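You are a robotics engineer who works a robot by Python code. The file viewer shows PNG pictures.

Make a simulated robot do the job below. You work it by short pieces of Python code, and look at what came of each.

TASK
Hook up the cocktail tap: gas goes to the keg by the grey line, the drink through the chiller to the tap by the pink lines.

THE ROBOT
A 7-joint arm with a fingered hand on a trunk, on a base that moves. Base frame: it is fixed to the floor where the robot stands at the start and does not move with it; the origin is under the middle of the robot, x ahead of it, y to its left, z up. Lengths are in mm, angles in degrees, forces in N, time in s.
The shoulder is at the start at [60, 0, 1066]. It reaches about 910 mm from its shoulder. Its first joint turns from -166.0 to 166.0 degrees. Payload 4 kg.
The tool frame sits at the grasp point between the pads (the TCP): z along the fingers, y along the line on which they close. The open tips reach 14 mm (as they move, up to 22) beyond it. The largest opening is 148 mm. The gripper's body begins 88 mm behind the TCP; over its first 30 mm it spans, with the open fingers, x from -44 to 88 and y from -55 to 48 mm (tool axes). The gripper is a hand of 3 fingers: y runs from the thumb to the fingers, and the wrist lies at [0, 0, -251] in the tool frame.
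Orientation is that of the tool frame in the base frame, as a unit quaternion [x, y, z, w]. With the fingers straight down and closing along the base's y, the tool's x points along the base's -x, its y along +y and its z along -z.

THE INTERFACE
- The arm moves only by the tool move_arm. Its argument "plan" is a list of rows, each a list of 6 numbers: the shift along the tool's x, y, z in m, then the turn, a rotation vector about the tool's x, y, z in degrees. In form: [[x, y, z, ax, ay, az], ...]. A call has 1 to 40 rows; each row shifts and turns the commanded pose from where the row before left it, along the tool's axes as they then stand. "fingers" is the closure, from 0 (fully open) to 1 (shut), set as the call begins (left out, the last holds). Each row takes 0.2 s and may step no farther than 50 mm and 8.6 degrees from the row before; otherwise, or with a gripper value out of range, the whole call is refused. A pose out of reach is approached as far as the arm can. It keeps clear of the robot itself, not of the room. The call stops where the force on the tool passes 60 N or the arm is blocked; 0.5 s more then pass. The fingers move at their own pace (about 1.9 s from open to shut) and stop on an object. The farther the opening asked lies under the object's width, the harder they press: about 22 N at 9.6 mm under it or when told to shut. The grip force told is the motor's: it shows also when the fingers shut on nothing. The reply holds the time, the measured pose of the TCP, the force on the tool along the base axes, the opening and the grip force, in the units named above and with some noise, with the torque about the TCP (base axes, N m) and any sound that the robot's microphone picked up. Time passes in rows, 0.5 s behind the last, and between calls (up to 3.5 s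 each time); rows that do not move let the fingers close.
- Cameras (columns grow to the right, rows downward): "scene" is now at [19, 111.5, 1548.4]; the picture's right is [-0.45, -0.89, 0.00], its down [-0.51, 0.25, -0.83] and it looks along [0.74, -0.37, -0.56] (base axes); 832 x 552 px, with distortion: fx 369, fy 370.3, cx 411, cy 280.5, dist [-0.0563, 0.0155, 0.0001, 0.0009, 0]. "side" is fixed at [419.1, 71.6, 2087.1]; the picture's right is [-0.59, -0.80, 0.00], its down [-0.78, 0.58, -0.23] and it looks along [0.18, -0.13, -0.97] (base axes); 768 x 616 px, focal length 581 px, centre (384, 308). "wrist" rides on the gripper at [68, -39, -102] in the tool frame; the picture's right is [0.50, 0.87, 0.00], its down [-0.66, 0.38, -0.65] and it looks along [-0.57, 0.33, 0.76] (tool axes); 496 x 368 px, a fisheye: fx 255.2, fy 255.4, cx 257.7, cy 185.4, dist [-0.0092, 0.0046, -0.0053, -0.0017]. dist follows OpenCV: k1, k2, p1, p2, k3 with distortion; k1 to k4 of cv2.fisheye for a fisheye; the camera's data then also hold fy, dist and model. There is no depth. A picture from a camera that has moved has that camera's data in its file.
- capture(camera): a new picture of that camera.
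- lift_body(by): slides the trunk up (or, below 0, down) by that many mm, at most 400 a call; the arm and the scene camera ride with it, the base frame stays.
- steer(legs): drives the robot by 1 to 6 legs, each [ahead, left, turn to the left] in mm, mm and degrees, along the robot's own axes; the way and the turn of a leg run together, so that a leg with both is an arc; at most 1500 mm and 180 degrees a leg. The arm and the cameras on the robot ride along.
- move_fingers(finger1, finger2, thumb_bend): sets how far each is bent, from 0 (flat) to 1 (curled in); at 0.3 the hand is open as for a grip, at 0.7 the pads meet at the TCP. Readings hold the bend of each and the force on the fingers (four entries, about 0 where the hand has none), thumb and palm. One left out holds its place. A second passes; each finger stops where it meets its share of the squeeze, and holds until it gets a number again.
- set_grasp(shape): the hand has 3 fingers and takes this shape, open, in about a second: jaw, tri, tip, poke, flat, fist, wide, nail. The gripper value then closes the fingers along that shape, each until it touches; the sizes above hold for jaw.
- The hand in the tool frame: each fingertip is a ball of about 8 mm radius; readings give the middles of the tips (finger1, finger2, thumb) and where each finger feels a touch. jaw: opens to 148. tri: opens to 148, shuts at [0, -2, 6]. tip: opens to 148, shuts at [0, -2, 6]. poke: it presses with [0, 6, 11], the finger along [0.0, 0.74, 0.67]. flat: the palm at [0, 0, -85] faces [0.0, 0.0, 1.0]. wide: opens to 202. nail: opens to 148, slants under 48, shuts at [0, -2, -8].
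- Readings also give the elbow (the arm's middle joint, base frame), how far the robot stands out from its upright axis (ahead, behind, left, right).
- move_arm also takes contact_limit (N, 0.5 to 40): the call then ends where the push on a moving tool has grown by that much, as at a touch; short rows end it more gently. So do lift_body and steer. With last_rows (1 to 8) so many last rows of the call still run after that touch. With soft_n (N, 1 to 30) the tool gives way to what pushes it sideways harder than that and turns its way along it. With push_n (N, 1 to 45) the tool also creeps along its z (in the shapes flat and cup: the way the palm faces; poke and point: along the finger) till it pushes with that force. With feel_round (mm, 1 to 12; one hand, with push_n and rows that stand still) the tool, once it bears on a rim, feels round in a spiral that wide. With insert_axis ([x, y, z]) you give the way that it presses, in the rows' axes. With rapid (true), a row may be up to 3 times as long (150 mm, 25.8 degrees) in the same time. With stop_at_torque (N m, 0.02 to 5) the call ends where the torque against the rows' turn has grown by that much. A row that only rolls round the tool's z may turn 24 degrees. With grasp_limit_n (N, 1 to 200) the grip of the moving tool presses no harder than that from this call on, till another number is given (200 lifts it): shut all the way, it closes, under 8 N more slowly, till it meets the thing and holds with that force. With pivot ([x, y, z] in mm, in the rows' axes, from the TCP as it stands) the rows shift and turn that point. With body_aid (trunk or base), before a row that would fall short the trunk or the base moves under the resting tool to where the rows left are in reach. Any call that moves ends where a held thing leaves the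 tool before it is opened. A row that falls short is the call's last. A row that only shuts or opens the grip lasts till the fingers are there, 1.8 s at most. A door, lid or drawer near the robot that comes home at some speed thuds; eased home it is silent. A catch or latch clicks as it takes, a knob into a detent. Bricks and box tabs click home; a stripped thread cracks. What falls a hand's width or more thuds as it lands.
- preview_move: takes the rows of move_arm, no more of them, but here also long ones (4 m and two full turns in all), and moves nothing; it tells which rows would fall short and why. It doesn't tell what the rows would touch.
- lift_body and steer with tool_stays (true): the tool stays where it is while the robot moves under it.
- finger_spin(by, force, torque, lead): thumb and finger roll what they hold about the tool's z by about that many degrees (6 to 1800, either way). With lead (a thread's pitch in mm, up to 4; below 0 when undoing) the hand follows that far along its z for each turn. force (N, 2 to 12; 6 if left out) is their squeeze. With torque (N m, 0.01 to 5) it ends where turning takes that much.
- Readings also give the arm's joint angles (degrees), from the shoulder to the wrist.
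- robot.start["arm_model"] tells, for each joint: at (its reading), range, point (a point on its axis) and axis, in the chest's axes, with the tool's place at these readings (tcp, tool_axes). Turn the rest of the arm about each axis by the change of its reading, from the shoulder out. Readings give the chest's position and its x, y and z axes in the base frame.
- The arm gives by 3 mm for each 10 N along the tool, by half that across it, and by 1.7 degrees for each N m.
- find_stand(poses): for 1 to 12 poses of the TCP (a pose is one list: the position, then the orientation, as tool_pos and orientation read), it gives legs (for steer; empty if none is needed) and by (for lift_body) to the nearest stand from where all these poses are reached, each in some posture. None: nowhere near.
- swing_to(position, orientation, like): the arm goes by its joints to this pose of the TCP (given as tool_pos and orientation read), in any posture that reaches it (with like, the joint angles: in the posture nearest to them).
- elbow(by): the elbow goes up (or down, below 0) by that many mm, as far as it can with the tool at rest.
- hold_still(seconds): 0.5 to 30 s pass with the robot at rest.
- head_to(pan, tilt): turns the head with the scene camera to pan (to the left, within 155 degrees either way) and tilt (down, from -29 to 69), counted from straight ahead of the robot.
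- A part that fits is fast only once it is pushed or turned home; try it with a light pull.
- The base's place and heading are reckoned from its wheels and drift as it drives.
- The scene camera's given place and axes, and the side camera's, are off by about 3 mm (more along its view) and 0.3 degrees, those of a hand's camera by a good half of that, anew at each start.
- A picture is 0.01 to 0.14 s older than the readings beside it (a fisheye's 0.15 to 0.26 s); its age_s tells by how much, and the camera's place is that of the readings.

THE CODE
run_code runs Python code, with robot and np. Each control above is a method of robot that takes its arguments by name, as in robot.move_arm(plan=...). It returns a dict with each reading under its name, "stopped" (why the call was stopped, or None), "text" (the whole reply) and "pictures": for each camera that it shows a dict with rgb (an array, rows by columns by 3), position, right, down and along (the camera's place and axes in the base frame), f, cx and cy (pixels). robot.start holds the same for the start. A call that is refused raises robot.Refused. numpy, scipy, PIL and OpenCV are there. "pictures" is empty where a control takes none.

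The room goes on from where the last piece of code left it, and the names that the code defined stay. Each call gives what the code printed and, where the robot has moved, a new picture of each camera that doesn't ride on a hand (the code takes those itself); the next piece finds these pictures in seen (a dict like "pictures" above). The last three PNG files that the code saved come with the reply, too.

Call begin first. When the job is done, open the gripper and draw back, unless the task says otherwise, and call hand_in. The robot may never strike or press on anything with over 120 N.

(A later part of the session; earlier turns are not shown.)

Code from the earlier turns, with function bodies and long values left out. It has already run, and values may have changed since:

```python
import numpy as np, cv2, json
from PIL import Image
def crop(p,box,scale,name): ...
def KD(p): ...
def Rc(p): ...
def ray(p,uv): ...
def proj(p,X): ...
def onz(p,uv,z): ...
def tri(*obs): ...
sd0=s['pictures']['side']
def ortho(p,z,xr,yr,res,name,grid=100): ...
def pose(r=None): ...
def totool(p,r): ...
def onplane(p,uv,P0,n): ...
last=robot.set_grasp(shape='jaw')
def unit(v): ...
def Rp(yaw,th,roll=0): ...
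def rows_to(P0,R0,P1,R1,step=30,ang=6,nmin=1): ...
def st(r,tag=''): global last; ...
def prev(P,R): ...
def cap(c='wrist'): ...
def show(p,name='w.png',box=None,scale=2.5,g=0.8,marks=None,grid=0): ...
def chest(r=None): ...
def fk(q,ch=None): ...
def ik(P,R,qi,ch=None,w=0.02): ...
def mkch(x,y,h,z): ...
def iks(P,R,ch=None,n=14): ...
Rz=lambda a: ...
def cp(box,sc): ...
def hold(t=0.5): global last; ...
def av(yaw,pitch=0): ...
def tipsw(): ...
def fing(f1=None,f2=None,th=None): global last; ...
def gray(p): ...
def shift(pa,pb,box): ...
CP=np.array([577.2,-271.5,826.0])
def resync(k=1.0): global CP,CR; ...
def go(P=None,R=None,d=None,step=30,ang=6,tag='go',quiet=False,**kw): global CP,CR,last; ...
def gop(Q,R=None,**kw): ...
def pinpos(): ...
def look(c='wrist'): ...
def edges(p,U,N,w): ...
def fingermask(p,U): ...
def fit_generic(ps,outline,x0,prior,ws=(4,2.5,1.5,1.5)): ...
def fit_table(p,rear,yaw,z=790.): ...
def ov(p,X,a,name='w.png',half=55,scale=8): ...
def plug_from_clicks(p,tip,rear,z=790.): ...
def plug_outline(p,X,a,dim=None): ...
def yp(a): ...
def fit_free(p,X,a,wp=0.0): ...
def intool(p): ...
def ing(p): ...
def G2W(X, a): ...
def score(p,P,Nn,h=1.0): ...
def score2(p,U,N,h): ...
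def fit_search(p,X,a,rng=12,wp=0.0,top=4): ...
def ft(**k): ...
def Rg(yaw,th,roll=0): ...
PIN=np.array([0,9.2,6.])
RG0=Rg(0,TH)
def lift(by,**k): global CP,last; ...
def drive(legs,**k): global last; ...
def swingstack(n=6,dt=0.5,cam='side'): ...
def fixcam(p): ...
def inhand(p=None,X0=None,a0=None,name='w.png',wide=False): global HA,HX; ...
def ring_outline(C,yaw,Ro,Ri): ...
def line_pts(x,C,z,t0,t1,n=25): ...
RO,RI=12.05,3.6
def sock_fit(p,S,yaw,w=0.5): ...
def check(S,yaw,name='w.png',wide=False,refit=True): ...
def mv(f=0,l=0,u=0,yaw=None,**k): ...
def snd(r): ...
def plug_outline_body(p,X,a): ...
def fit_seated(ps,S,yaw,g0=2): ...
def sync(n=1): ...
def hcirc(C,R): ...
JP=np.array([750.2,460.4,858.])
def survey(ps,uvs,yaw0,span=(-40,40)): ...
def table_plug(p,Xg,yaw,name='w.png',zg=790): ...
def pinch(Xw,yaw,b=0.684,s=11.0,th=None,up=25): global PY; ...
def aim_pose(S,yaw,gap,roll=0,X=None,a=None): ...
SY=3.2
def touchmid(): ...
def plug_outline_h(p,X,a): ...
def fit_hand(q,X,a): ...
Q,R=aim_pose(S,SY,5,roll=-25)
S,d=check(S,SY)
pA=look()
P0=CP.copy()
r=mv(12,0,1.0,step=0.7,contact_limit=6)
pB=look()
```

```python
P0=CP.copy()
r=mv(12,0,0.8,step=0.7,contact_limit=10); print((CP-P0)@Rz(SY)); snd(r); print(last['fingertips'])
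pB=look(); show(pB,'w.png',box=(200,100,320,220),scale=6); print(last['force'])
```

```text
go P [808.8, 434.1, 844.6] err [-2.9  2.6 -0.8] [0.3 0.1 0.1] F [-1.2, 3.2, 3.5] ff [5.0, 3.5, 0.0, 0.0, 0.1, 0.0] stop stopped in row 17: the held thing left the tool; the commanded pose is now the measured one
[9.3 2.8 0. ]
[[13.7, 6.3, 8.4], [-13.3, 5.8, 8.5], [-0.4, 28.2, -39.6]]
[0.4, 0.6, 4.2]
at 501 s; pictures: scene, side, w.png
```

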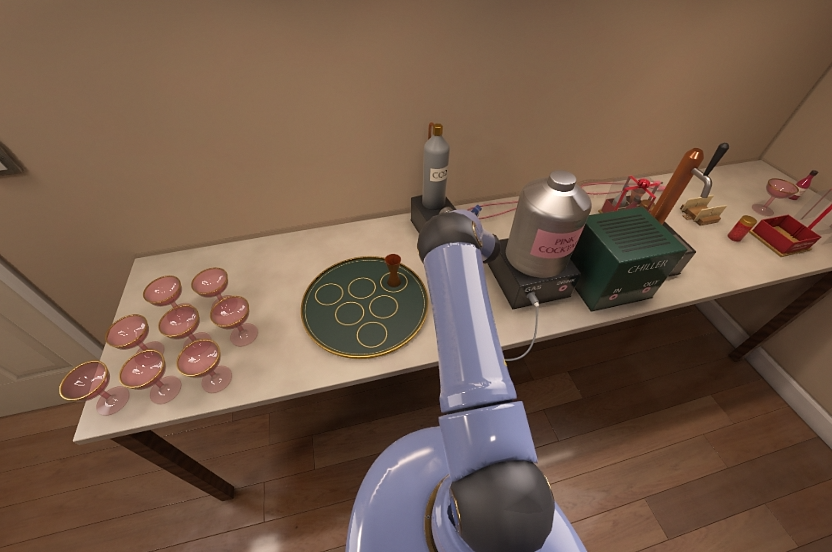

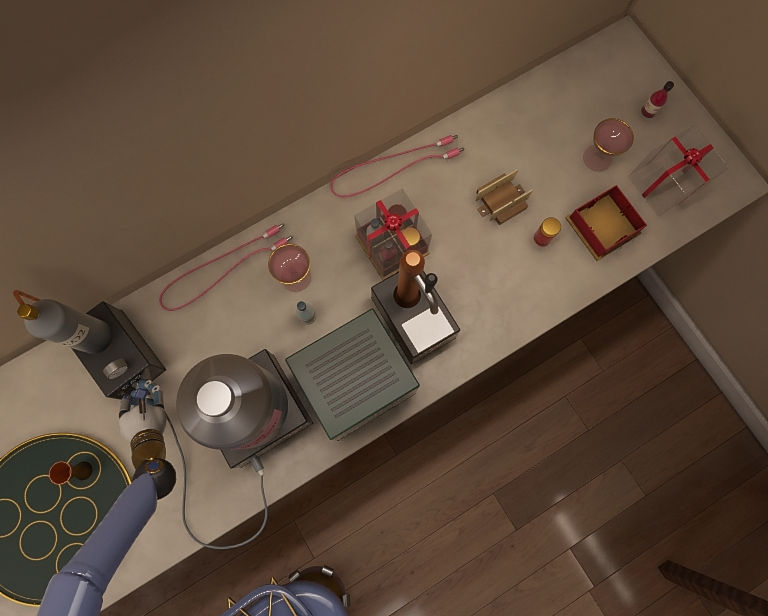

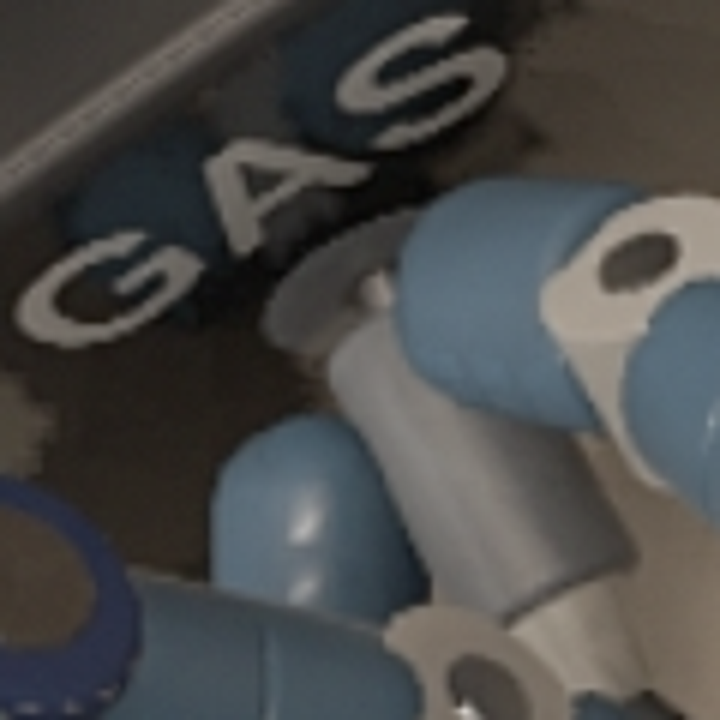

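```python
fing(0.6,0.6,None); snd(last)
mv(-18,0,12,step=4); sync()
p=look(); f=fixcam(p); S2,sc,e=sock_fit(p,S,SY); print(S2,sc,e)
def fit_seated(ps,S,yaw,gs=(0,3,6,9),pts=(0,8,16)):
    best=None
    for g in gs:
      for pt in pts:
        x0=np.r_[S-(30+g)*av(yaw,pt),yaw,pt]
        x,e=fit_generic(ps,lambda p,x:plug_outline_body(p,x[:3],av(x[3],x[4])),x0,lambda x:0.4*((x[:3]+(30+g)*av(x[3],x[4])-S)@Rz(yaw))[1:],ws=(4,3,2,1.5))
        sc=np.mean([score(p,*plug_outline_body(p,x[:3],av(x[3],x[4])),0.75) for p in ps])
        if best is None or sc>best[1]: best=(x,sc,e)
    x,sc,e=best; print('front-socket',(x[:3]+30*av(x[3],x[4])-S)@Rz(yaw),'axis',x[3:]-[yaw,0],round(sc,2),round(e,2)); return x
def show_seated(f,x,S2,name='w.png'):
    c=proj(f,S2-20*av(SY))
    show(f,name,box=(c[0]-55,c[1]-55,c[0]+55,c[1]+55),scale=7,marks=proj(f,np.vstack([plug_outline_body(f,x[:3],av(x[3],x[4]))[0],ring_outline(S2,SY,RO,RI)[0][:30]])))
x=fit_seated([f],S2,SY); show_seated(f,x,S2)
```

```text
fing [0.6, 0.6, 1.0] [[23.1, 12.9, 6.5], [-23.5, 12.5, 6.2], [-0.3, 29.0, -38.8]] ff [0.0, 0.0, 0.0, 0.0, 0.0, 0.0] grip 0.0 F [0.3, 0.1, 0.7]
go P [790.6, 434.6, 856.3] err [-0.2  1.5 -0.3] [-0.   0.   0.1] F [-0.8, -0.5, 1.1] ff [0.1, 0.0, 0.0, 0.0, 0.1, 0.1] stop None
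[825.4 430.8 833.4] 1.2333012923119033 0.1616528310435541
code20:11: RuntimeWarning: invalid value encountered in sqrt
  e=s_*n*np.sqrt(1-(R/dist)**2)-m*R/dist
Traceback (most recent call last):
  File "code72", line 17, in <module>
    x=fit_seated([f],S2,SY); show_seated(f,x,S2)
  File "code72", line 10, in fit_seated
    x,e=fit_generic(ps,lambda p,x:plug_outline_body(p,x[:3],av(x[3],x[4])),x0,lambda x:0.4*((x[:3]+(30+g)*av(x[3],x[4])-S)@Rz(yaw))[1:],ws=(4,3,2,1.5))
        ~~~~~~~~~~~^^^^^^^^^^^^^^^^^^^^^^^^^^^^^^^^^^^^^^^^^^^^^^^^^^^^^^^^^^^^^^^^^^^^^^^^^^^^^^^^^^^^^^^^^^^^^^^^^^^^^^^^^^^^^^^^^^^^^^^^^^^^^^^^^^^^
  File "code20", line 40, in fit_generic
    o=least_squares(f,x,loss='soft_l1',f_scale=0.3); x=o.x
  File "code20", line 39, in f
    return np.r_[np.concatenate([wt*((proj(p,outline(p,x)[0])-E)*N).sum(1) for p,(E,N,wt) in zip(ps,dat)]),prior(x)]
                                      ~~~~~~~~~~~~~~~~~~~~~~~^~
ValueError: operands could not be broadcast together with shapes (20,2) (44,2)
at 506 s; pictures: scene, side
```

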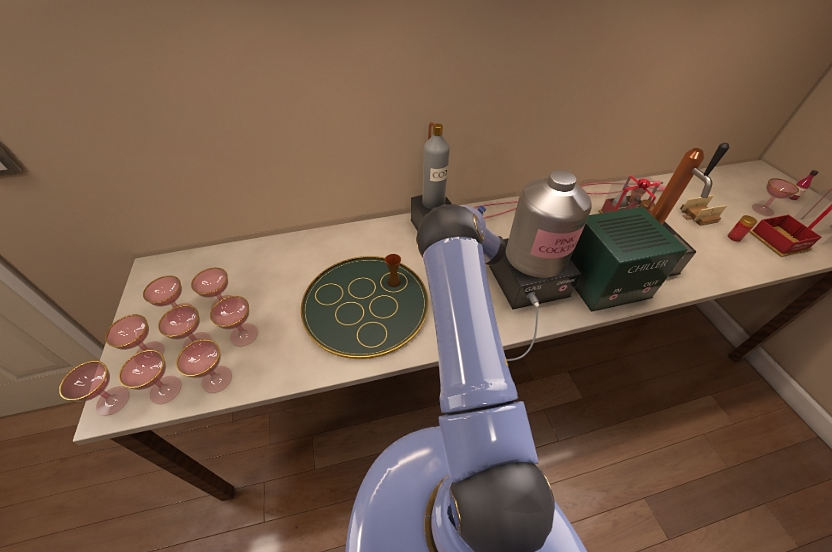

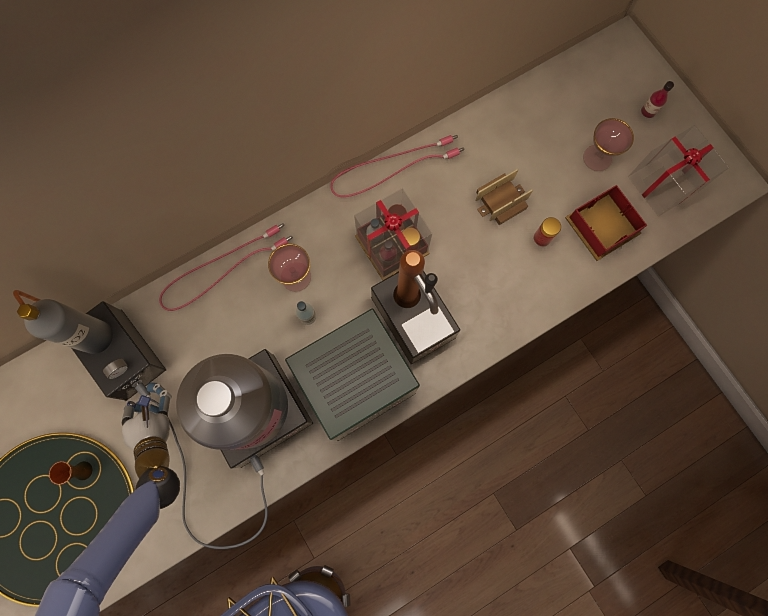

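```python
KB=np.array([i for i in range(len(plug_outline(f,S2,av(0))[0])) if not(12<=i<17 or 29<=i<41)])
def plug_outline_body(p,X,a):
    P,N=plug_outline(p,X,a); return P[KB],N[KB]
def fit_seated(ps,S,yaw,gs=(0,3,6,9),pts=(0,8)):
    best=None
    for g in gs:
      for pt in pts:
        x0=np.r_[S-(30+g)*av(yaw,pt),yaw,pt]
        try: x,e=fit_generic(ps,lambda p,x:plug_outline_body(p,x[:3],av(x[3],x[4])),x0,lambda x:np.r_[0.4*((x[:3]+(30+g)*av(x[3],x[4])-S)@Rz(yaw))[1:],0.03*(x-x0)],ws=(4,3,2,1.5))
        except ValueError: continue
        sc=np.mean([score(p,*plug_outline_body(p,x[:3],av(x[3],x[4])),0.75) for p in ps])
        if best is None or sc>best[1]: best=(x,sc,e)
    x,sc,e=best; print('front-socket',(x[:3]+30*av(x[3],x[4])-S)@Rz(yaw),'axis',x[3:]-[yaw,0],round(sc,2),round(e,2)); return x
x=fit_seated([f],S2,SY); show_seated(f,x,S2)
```

```text
front-socket [-4.6  0.4 -2.3] axis [0.8 3.8] 1.47 0.11
at 506 s; pictures: w.png
```

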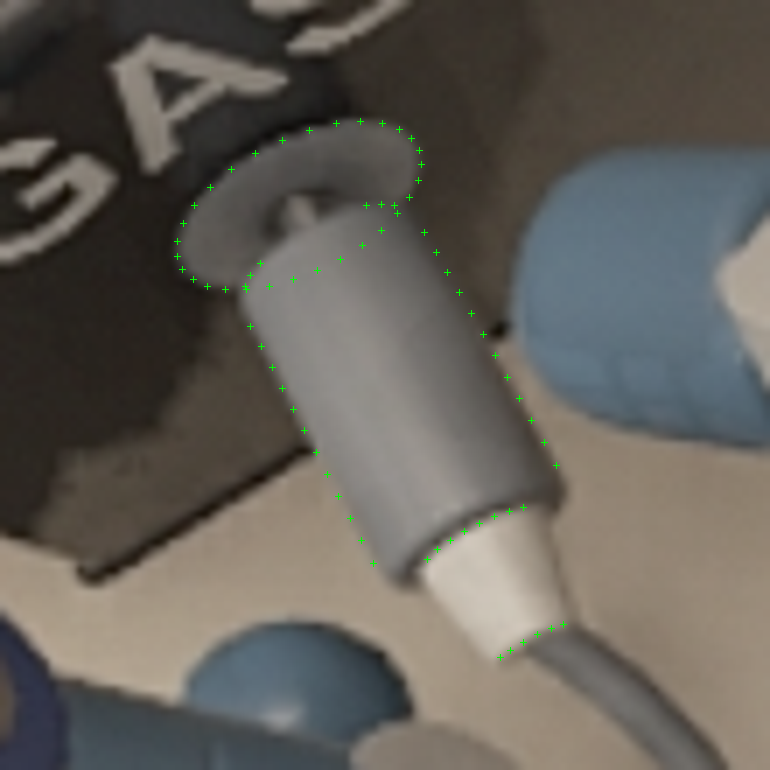

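```python
def refit(x,name='a.png'):
    p=look(); f=fixcam(p); S2,sc,e=sock_fit(p,S,SY); xx=fit_seated([f],S2,SY); show_seated(f,xx,S2,name); return xx,S2
def push_home(x,lim=16):
    ap=av(SY); Xp=x[:3]
    gop(Xp-10*ap+[0,0,1],step=3,quiet=True)
    fing(0.71,0.71,None); print(last.get('touch'))
    pA=look(); P0=CP.copy()
    r=mv(16,0,1.5,step=0.6,contact_limit=lim); print((CP-P0)@Rz(SY)); snd(r); print(last['fingertips'],last.get('touch'))
    pB=look(); print(last['force']); snd(last)
    Image.fromarray(np.hstack([show(p,None,box=(190,80,320,210),scale=5.5) for p in (pA,pB)])).save('w.png')
gop(x[:3]-16*av(SY)+[0,0,12],Rg(SY,58),step=5,ang=4)
x,S2=refit(x); print(x)
push_home(x)
```

```text
go P [775.5, 428.3, 850.9] err [ 0.7  0.3 -1.2] [ 0.   0.  -0.1] F [-0.3, 0.7, -0.6] ff [0.1, 0.0, 0.0, 0.0, 0.1, 0.0] stop None
front-socket [-5.9 -0.3  0.1] axis [0.8 2.6] 1.5 0.04
[789.4 427.1 831.4   4.    2.6]
fing [0.69, 0.69, 1.0] [[9.1, 4.0, 7.3], [-9.2, 4.3, 6.8], [-0.5, 28.4, -40.8]] ff [9.0, 10.0, 0.0, 0.0, 0.1, 0.0] grip 9.4 F [-3.6, 0.1, 0.7]
[[5.6, 7.2, 14.8], [-5.0, 7.7, 14.5], None]
go P [782.8, 426.2, 842.6] err [-12.4  -1.2  -2.3] [-0.   0.6  0.3] F [-9.2, 1.1, -0.6] ff [6.7, 12.4, 0.0, 0.0, 0.0, 0.0] stop stopped in row 21: the force on the tool changed by as much as was asked; the commanded pose now lies on the row's line, as far along as the tool got
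[ 3.6 -0.5 -0.8]
[[6.9, 3.1, 5.3], [-10.1, 3.7, 8.6], [0.3, 27.9, -39.6]] [[4.4, 6.6, 15.0], [-7.3, 5.6, 14.9], None]
[-7.9, 0.2, -0.7]
at 517 s; pictures: scene, side, a.png, w.png
```

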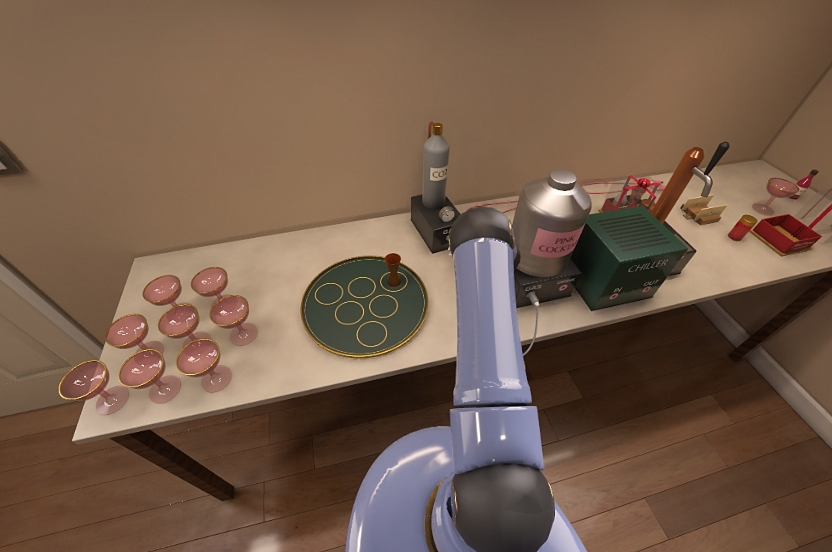

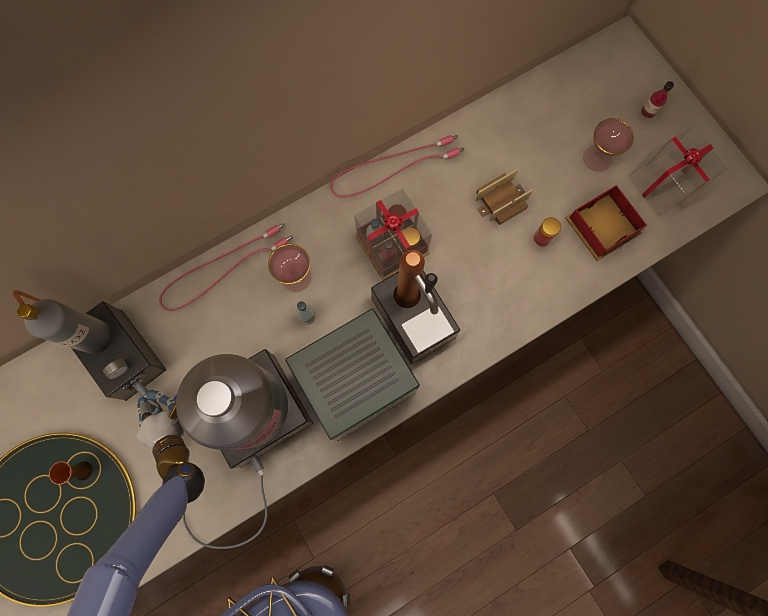

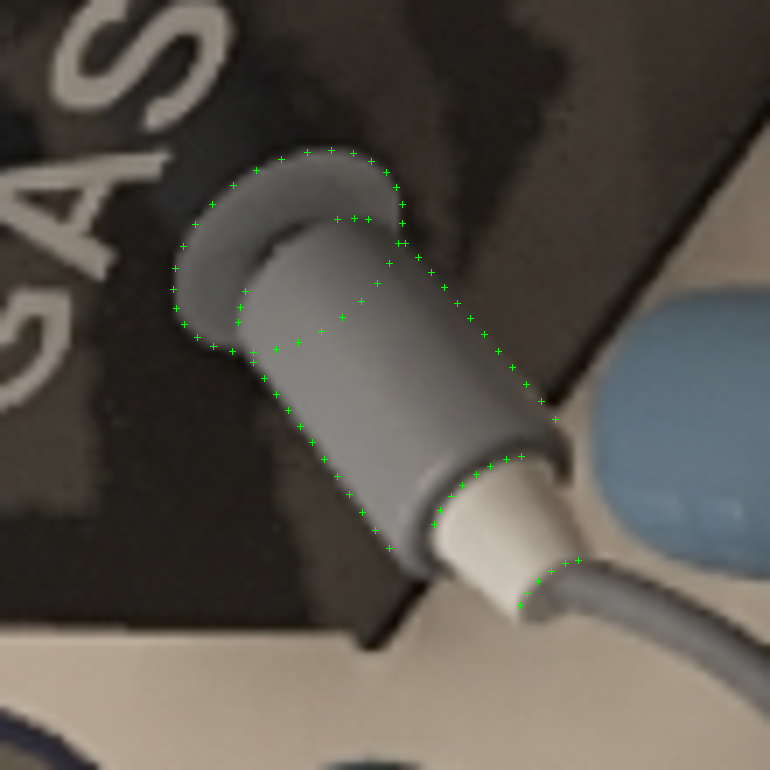

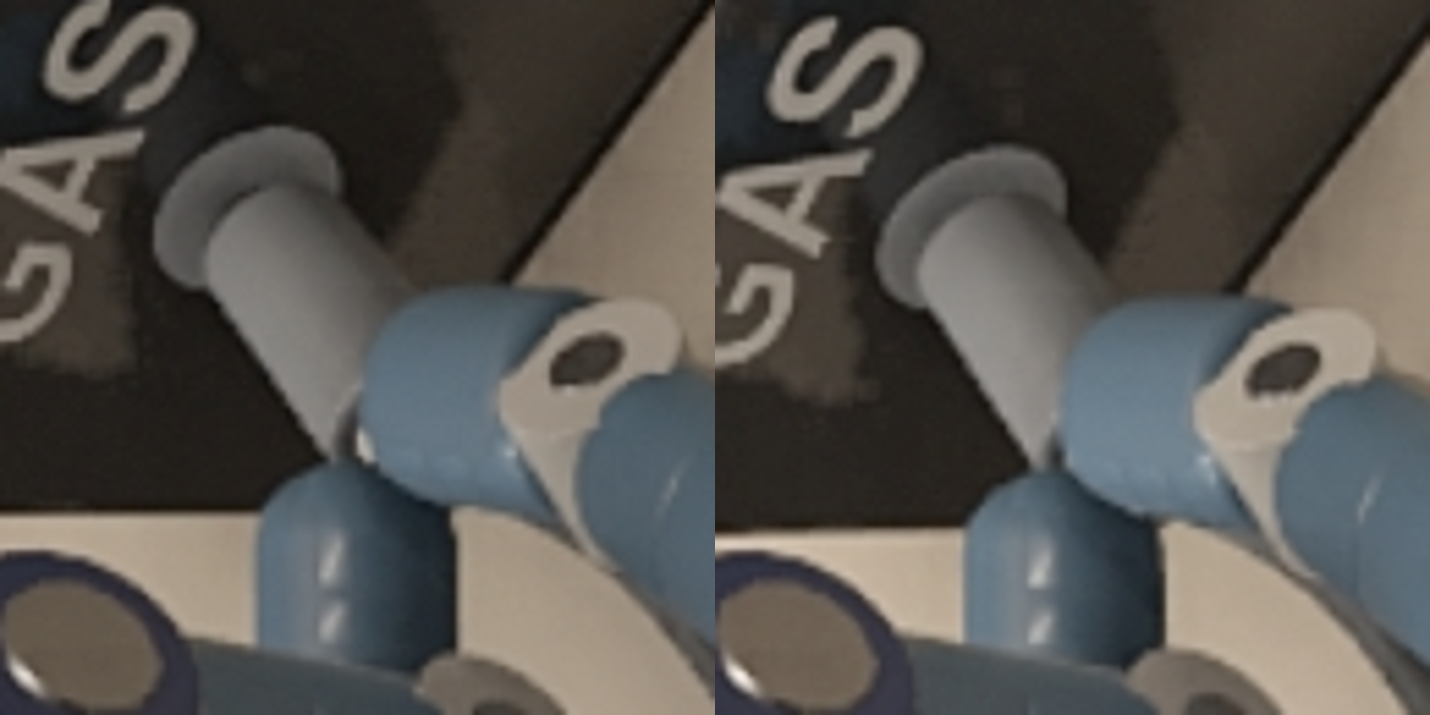

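```python
P0=CP.copy()
r=mv(12,0,0,step=0.6,contact_limit=18); print((CP-P0)@Rz(SY)); snd(r); print(last['fingertips'],last.get('touch'))
pC=look(); print(last['force']); snd(last)
Image.fromarray(np.hstack([show(p,None,box=(190,80,320,210),scale=5.5) for p in (pC,)])).save('w.png')
```

```text
go P [788.3, 428.3, 843.5] err [-6.5  1.4  0.9] [0.1 0.3 0.3] F [-24.2, 3.3, 3.9] ff [7.2, 23.3, 0.0, 0.1, 0.0, 0.0] stop None
[5.6 1.8 0.9]
SOUND ['heard: snap']
[[9.1, 5.3, 6.1], [-9.1, 5.8, 7.0], [0.0, 28.0, -40.4]] [[5.5, 7.8, 14.1], [-8.4, 6.1, 14.7], None]
[-25.2, 0.9, 4.0]
at 522 s; pictures: scene, side, w.png
```

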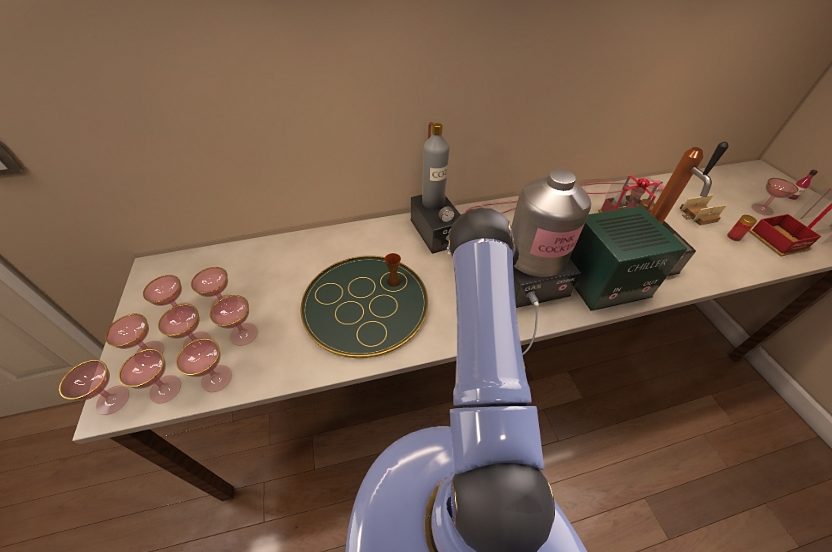

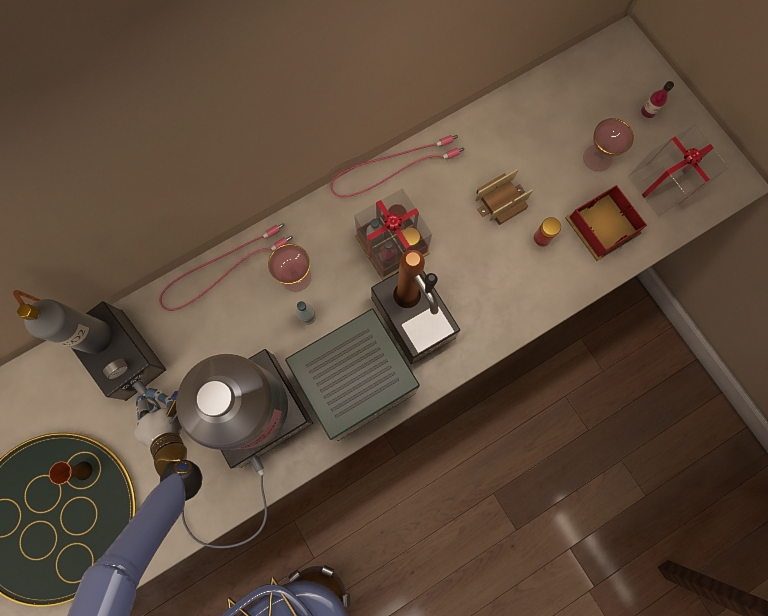

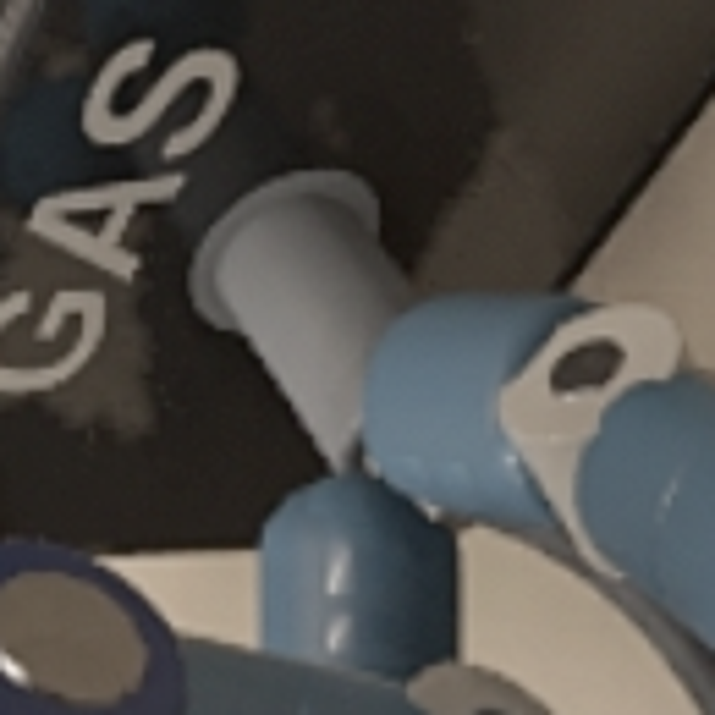

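```python
def finish(pull=True):
    r=mv(-6,step=1); print('relaxed',last['force'])
    fing(0.6,0.6,None); hold(); resync()
    if pull:
        mv(16,0,0,step=3,quiet=True)
        fing(0.664,0.664,None); F0=np.array(last['force'])
        r=mv(-2.5,step=0.5); hold(1); print('pull',(np.array(last['force']))@Rz(SY),'before',F0@Rz(SY)); snd(r)
        mv(2,step=0.5,quiet=True)
        fing(0.6,0.6,None)
        mv(-26,0,14,step=6,quiet=True)
    else: mv(-10,0,14,step=6,quiet=True)
    sync()
    return refit(None,'w.png')
x,S2=finish()
```

```text
go P [786.4, 427.3, 842.8] err [ 4.1 -0.7 -0.7] [-0.1 -0.1 -0.4] F [-13.5, 0.2, 3.0] ff [8.2, 15.8, 0.1, 0.0, 0.1, 0.1] stop None
relaxed [-13.5, 0.2, 3.0]
fing [0.6, 0.6, 0.99] [[23.3, 13.3, 5.3], [-23.1, 12.6, 5.0], [-0.6, 28.4, -39.1]] ff [0.0, 0.1, 0.1, 0.0, 0.0, 0.0] grip 0.0 F [1.2, 0.6, -0.3]
fing [0.66, 0.65, 1.0] [[14.0, 7.3, 6.1], [-14.9, 7.8, 6.8], [-0.6, 28.4, -39.1]] ff [5.0, 7.4, 0.0, 0.0, 0.0, 0.1] grip 6.5 F [-1.5, 2.8, -0.2]
go P [807.5, 428.9, 842.1] err [ 2.4  1.9 -1.1] [-0.  0.  0.] F [2.7, 1.7, 0.3] ff [4.6, 6.6, 0.1, 0.0, 0.1, 0.1] stop None
pull [1.9 2.3 0.5] before [-1.3  2.9 -0.2]
fing [0.6, 0.6, 1.0] [[23.4, 12.9, 5.9], [-23.7, 12.9, 6.3], [-0.6, 28.4, -39.1]] ff [0.0, 0.0, 0.1, 0.1, 0.1, 0.0] grip 0.1 F [-0.3, 1.3, 0.4]
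front-socket [0.7 0.  0. ] axis [ 0.5 -0.1] 1.43 0.02
at 537 s; pictures: scene, side, w.png
```

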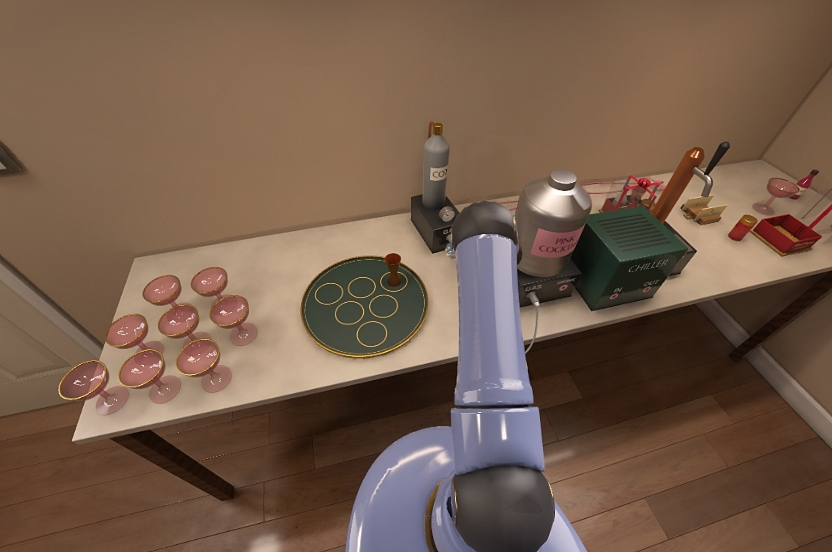

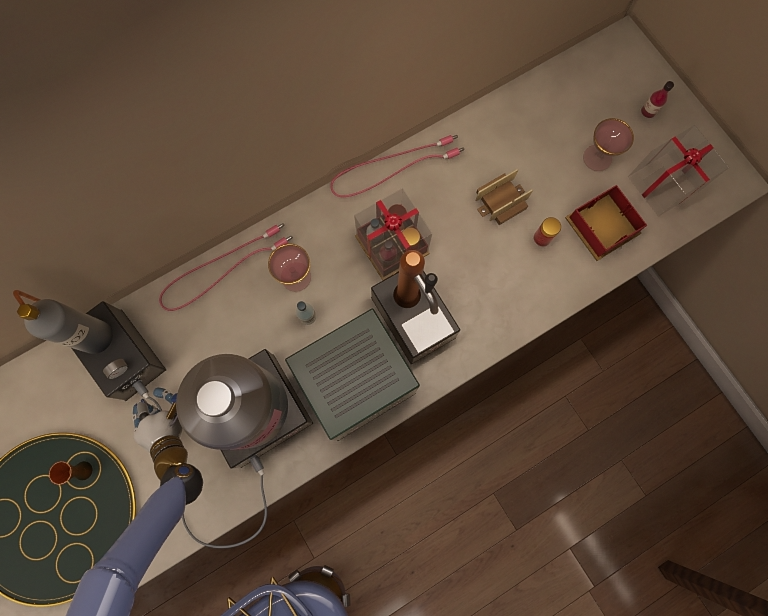

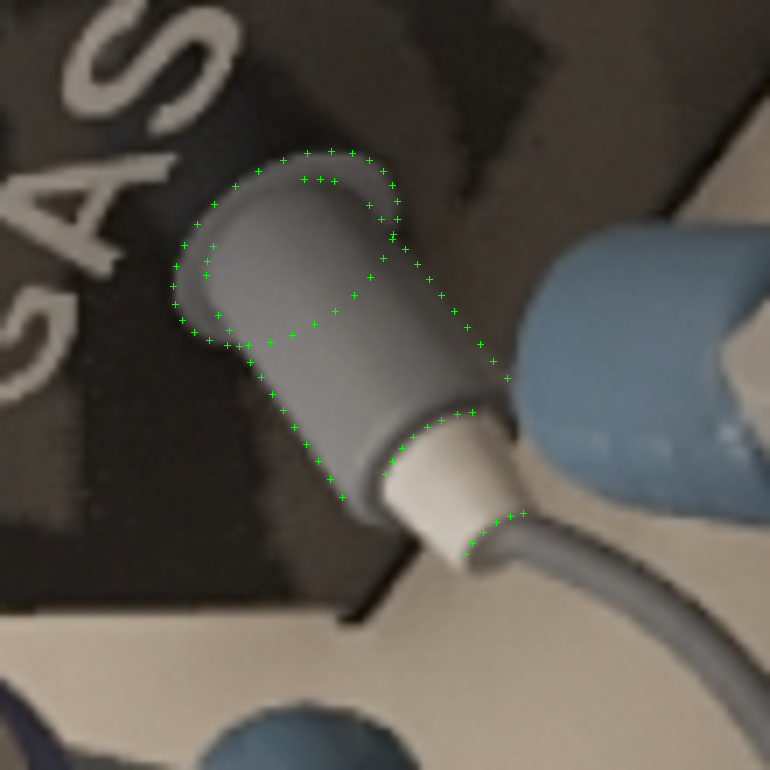

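```python
mv(-25,45,60,step=10)
go([700,540,980],Rg(25,15)); 
fing(0.55,0.55,None); fing(None,None,0.5)
st(robot.set_grasp(shape='jaw')); robot.move_arm(plan=[[0,0,0,0,0,0]]*4,fingers=0.5)
drive([[80,0,0]])
go([720,600,950],Rg(30,0)); sync(); j1=fixcam(look())
go([748,632,925]); sync(); j2=fixcam(look()); print(last['joint angles'])
xj,e=fit_generic([j2],lambda p,x:hcirc(np.r_[x,874.5],21.5),[748,632],lambda x:[],ws=(10,6,3,2)); print(xj,e)
show(j2,'w.png',scale=2,marks=proj(j2,hcirc(np.r_[xj,874.5],21.5)[0]))
show(j1,'a.png',scale=2,marks=proj(j1,hcirc(np.r_[JP[:2],781],20)[0]))
```

```text
go P [753.6, 470.0, 917.3] err [0.1 0.4 0.1] [ 0.  -0.1 -0.2] F [-0.3, 0.4, 0.3] ff [0.1, 0.0, 0.0, 0.1, 0.1, 0.0] stop None
go P [700.2, 540.4, 979.1] err [ 0.2  0.4 -0.9] [-0.  -0.2 -0.2] F [-0.4, -0.6, 0.8] ff [0.0, 0.0, 0.0, 0.0, 0.1, 0.1] stop None
fing [0.55, 0.55, 1.0] [[31.2, 16.7, 6.8], [-31.1, 18.0, 6.1], [0.2, 28.1, -39.2]] ff [0.0, 0.0, 0.0, 0.1, 0.0, 0.0] grip 0.1 F [-0.6, 0.0, 0.4]
fing [0.55, 0.55, 0.55] [[31.2, 16.7, 6.8], [-31.1, 18.0, 6.1], [0.7, -34.0, 5.2]] ff [0.0, 0.0, 0.1, 0.0, 0.0, 0.1] grip 0.1 F [-1.3, -0.3, 0.3]
 P [700.4, 540.4, 979.1] F [0.7, 0.2, -0.2] T [0.0, -0.01, 0.01] ff [0.0, 0.1, 0.0, 0.1, 0.0, 0.0] stop None
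base [134.5, 691.4, 0.8] tool [779.9, 538.8, 980.1] stop None ff [0.0, 0.0, 0.0, 0.0, 0.0, 0.0]
go P [719.9, 600.3, 949.4] err [-0.1  0.3 -0.6] [-0.1 -0.1 -0.1] F [-0.5, 0.3, -0.9] ff [0.1, 0.0, 0.1, 0.1, 0.1, 0.0] stop None
go P [749.4, 634.1, 925.0] err [1.4 2.1 0. ] [ 0.   0.  -0.1] F [0.7, -0.1, 0.5] ff [0.0, 0.0, 0.0, 0.0, 0.1, 0.0] stop None
[-17.9, 53.8, -43.3, 77.3, 38.1, 63.7, 120.5]
[746.2 633.2] 0.22147786186971402
at 554 s; pictures: scene, side, w.png, a.png
```

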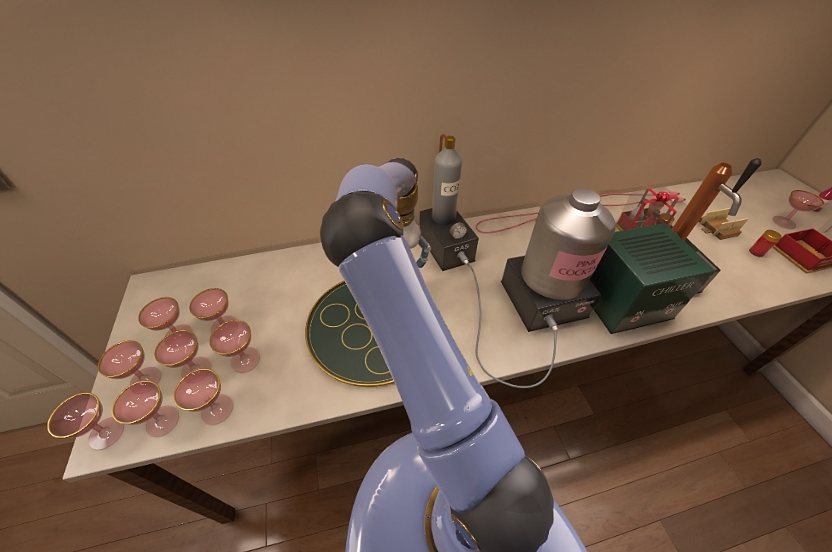

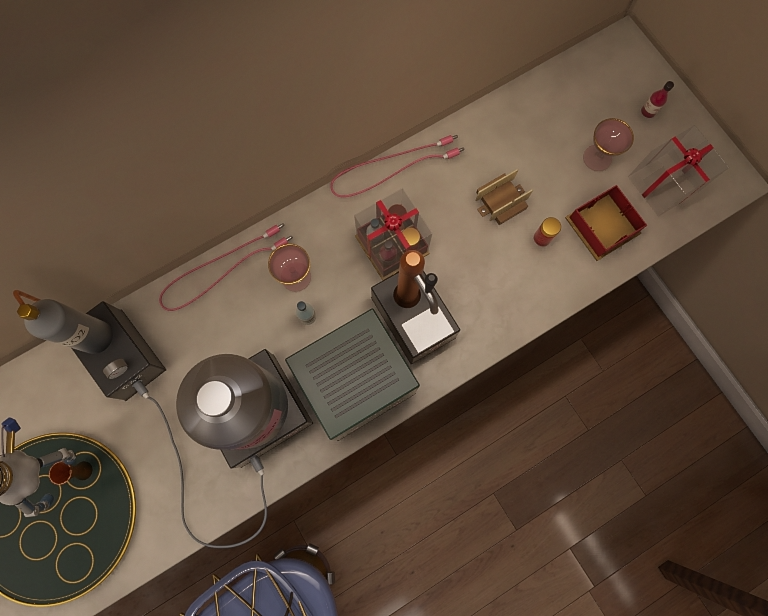

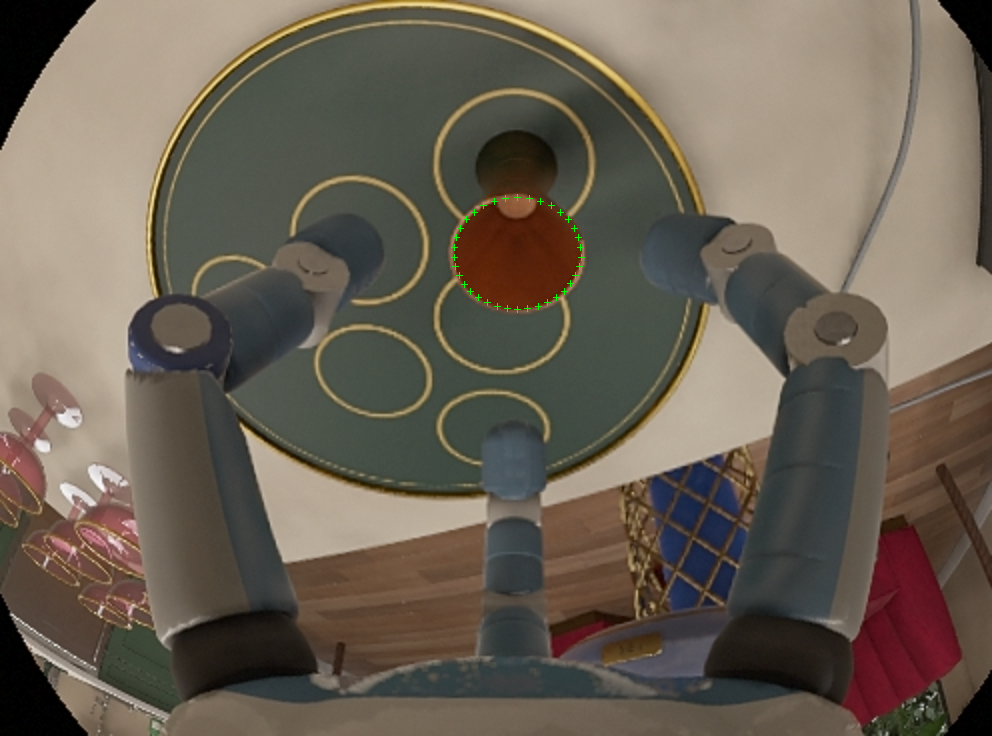

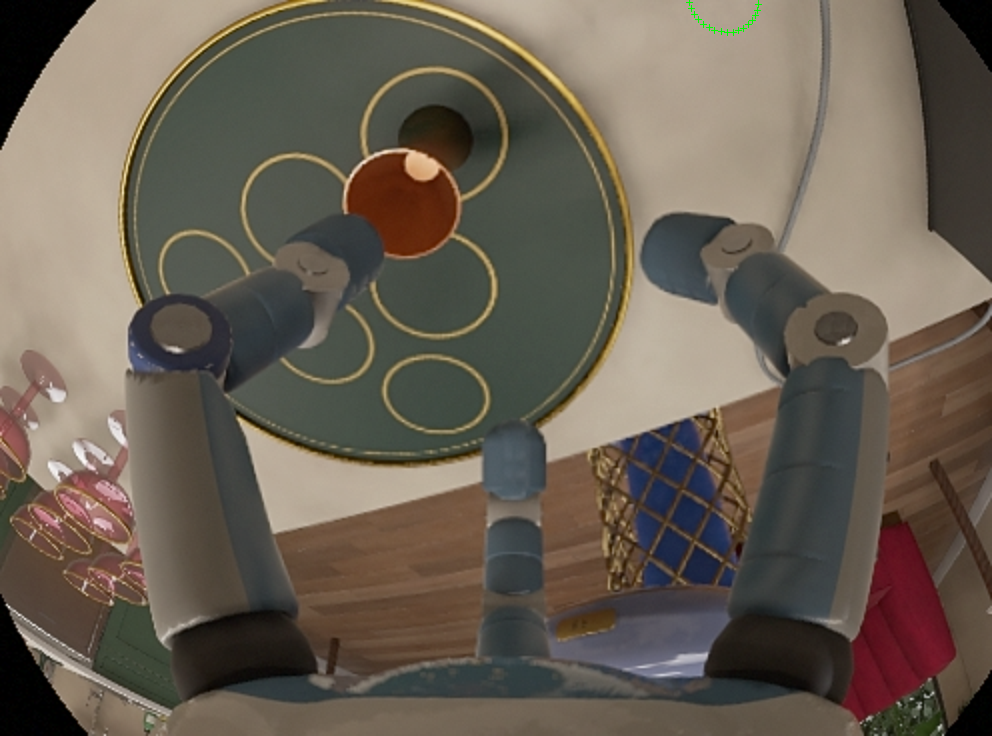

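```python
go([746.5,633,905],step=8); go([746.5,633,863],step=6,contact_limit=4)
r=robot.move_arm(plan=[[0,0,0,0,0,0]]*10,fingers=1.0,grasp_limit_n=7); st(r); print(r['opening'])
go(d=[0,0,32],step=5)
go([748,464,895],step=12); p=look(); show(p,'a.png',scale=2)
go([748,464,868],step=5,contact_limit=3)
r=go([748,464,848],step=0.8,contact_limit=2); snd(r)
r=robot.move_arm(plan=[[0,0,0,0,0,0]]*8,fingers=0.55); st(r); snd(r)
go(d=[0,0,70],step=10); show(look(),'w.png',scale=2)
robot.move_arm(plan=[[0,0,0,0,0,0]],grasp_limit_n=200)
```

```text
go P [746.9, 633.7, 905.5] err [0.4 0.7 0.5] [ 0.  0. -0.] F [0.2, -0.3, -0.6] ff [0.0, 0.0, 0.1, 0.1, 0.0, 0.1] stop None
go P [746.8, 630.7, 861.4] err [ 0.3 -2.3 -1.6] [ 0.  0. -0.] F [-0.2, -1.0, -0.5] ff [0.1, 0.0, 0.0, 0.0, 0.1, 0.0] stop None
 P [746.8, 630.9, 861.6] F [-1.3, 0.4, 0.4] T [0.02, -0.03, -0.04] ff [6.4, 6.2, 0.0, 0.0, 6.3, 0.0] stop None
27.4
go P [746.9, 633.2, 895.0] err [0.4 0.2 0. ] [-0.  -0.1 -0. ] F [0.6, -0.3, 0.2] ff [6.4, 6.1, 0.1, 0.0, 6.2, 0.0] stop None
go P [747.7, 464.2, 894.6] err [-0.3  0.2 -0.4] [ 0.  0. -0.] F [-0.1, 0.2, -0.9] ff [6.5, 5.6, 0.0, 0.0, 6.3, 0.0] stop None
go P [748.0, 464.9, 867.9] err [ 0.   0.9 -0.1] [ 0.  0. -0.] F [0.8, -0.5, -0.7] ff [6.9, 5.4, 0.0, 0.1, 6.1, 0.0] stop None
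go P [749.4, 464.4, 853.8] err [1.4 0.4 5.8] [ 0.  0. -0.] F [-0.3, 0.8, 0.8] ff [6.6, 5.9, 0.0, 0.1, 6.6, 0.0] stop stopped in row 19: the force on the tool changed by as much as was asked; the commanded pose now lies on the row's line, as far along as the tool got
 P [749.4, 464.3, 853.6] F [0.0, 0.9, -0.6] T [-0.02, 0.02, -0.01] ff [0.1, 0.1, 0.0, 0.0, 0.0, 0.0] stop None
go P [748.7, 463.4, 924.0] err [-0.7 -1.   0.2] [-0.1 -0.2 -0. ] F [0.1, -0.2, -0.5] ff [0.0, 0.1, 0.0, 0.0, 0.0, 0.0] stop None
at 578 s; pictures: scene, side, a.png, w.png
```

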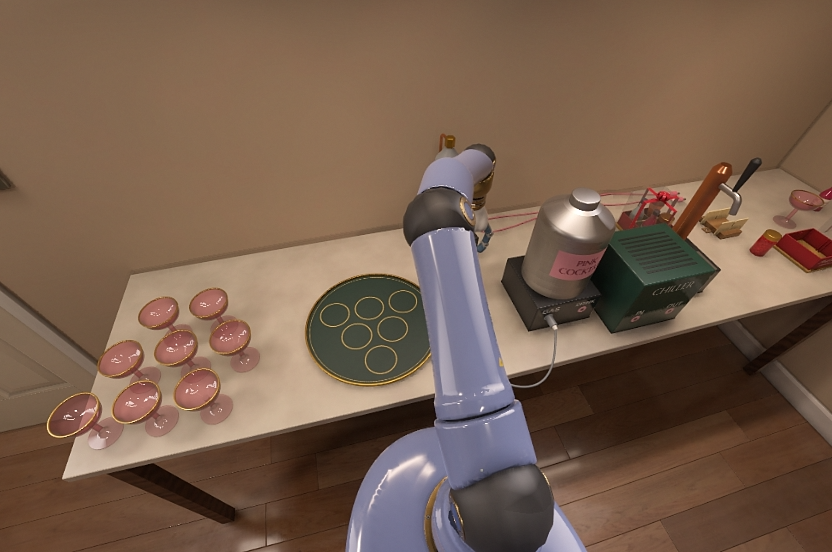

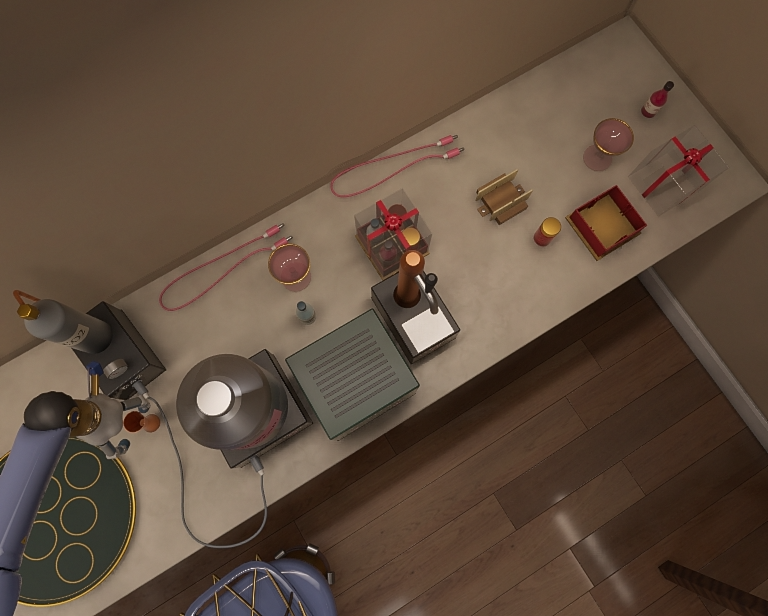

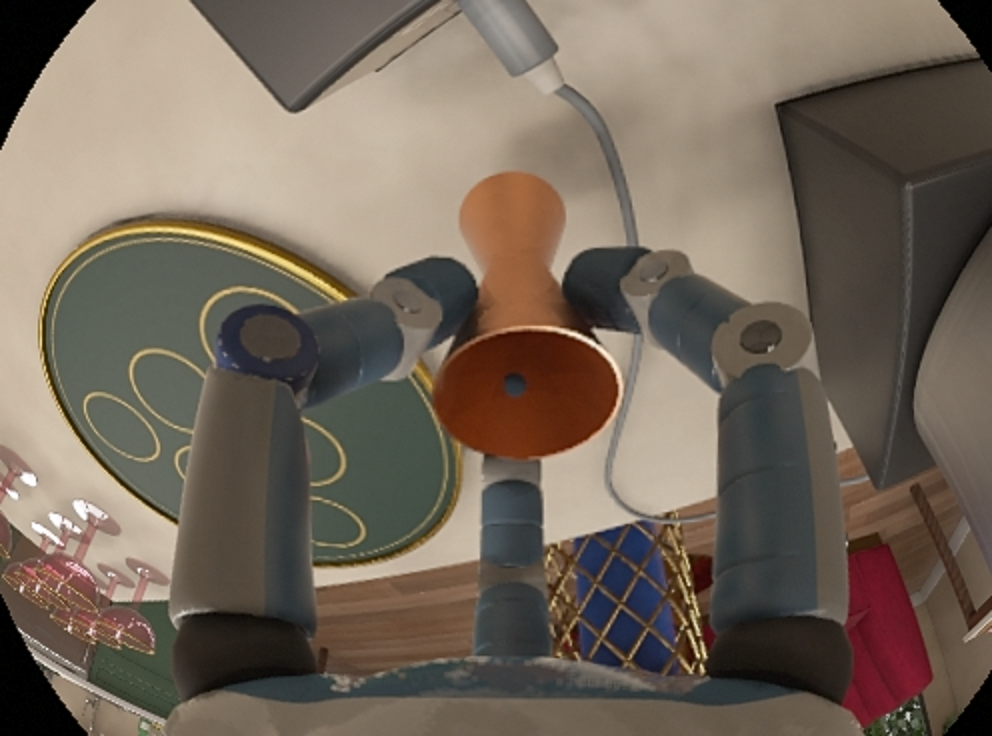

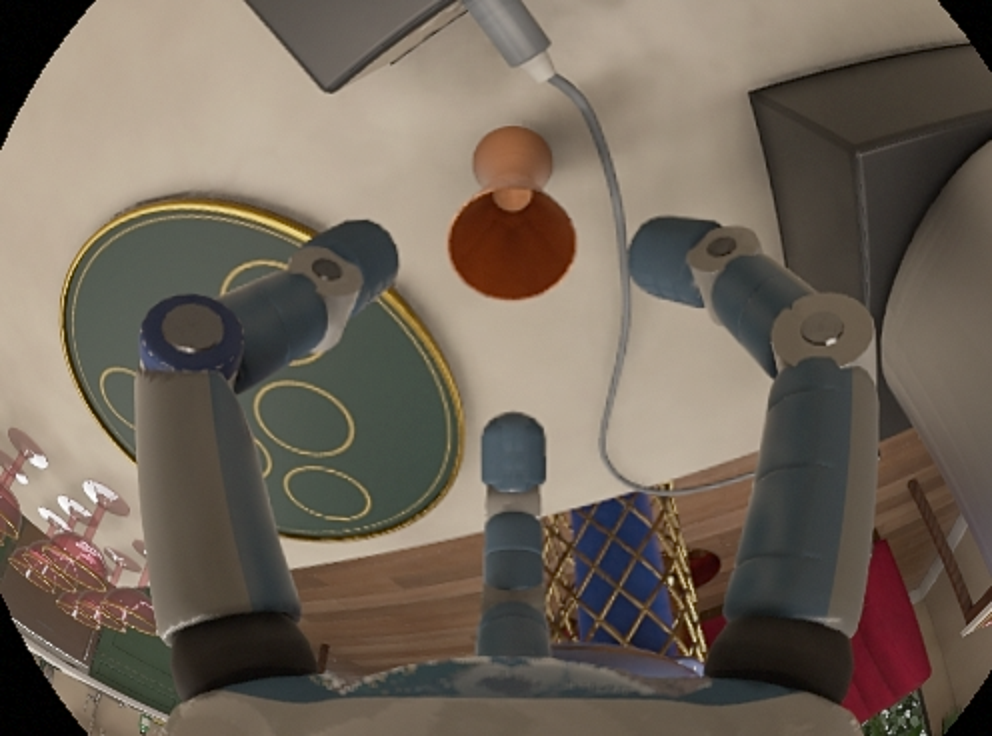

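```python
go([600,520,1080],Rg(25,10))
drive([[-250,0,0]])
b=last['robot x, y, heading']; print(b,last['chest position'],last['trunk travel left (down, up)'])
# hand camera looks back at the body from the right front
go([b[0]+420,b[1]-330,960],Rg(70,-5)); print(last['joint angles'])
pr=fixcam(look()); print(pr['position'],pr['along'])
show(pr,'w.png',scale=2.5,grid=50)
show(sd0,'a.png',box=(360,420,680,616),scale=4,grid=20)
```

```text
go P [598.4, 519.1, 1082.1] err [-1.6 -0.9  2.1] [-0.1 -0.1  0.2] F [0.8, 0.5, 0.2] ff [0.0, 0.1, 0.0, 0.0, 0.0, 0.0] stop None
base [-115.3, 685.4, 1.0] tool [350.5, 513.8, 1081.7] stop None ff [0.0, 0.0, 0.0, 0.0, 0.1, 0.0]
[-115.3, 685.4, 1.0] [-115.0, 687.4, 1115.0] [-549.0, 41.0]
go P [303.7, 355.5, 958.0] err [-1.   0.1 -2. ] [-0.1 -0.   0.1] F [-0.2, -0.9, 0.9] ff [0.1, 0.1, 0.0, 0.1, 0.1, 0.0] stop None
[12.1, 37.6, -40.4, 97.3, 23.8, 52.5, 50.5]
[ 385.1  377.  1058.8] [-0.7 -0.2 -0.7]
at 585 s; pictures: scene, side, w.png, a.png
```

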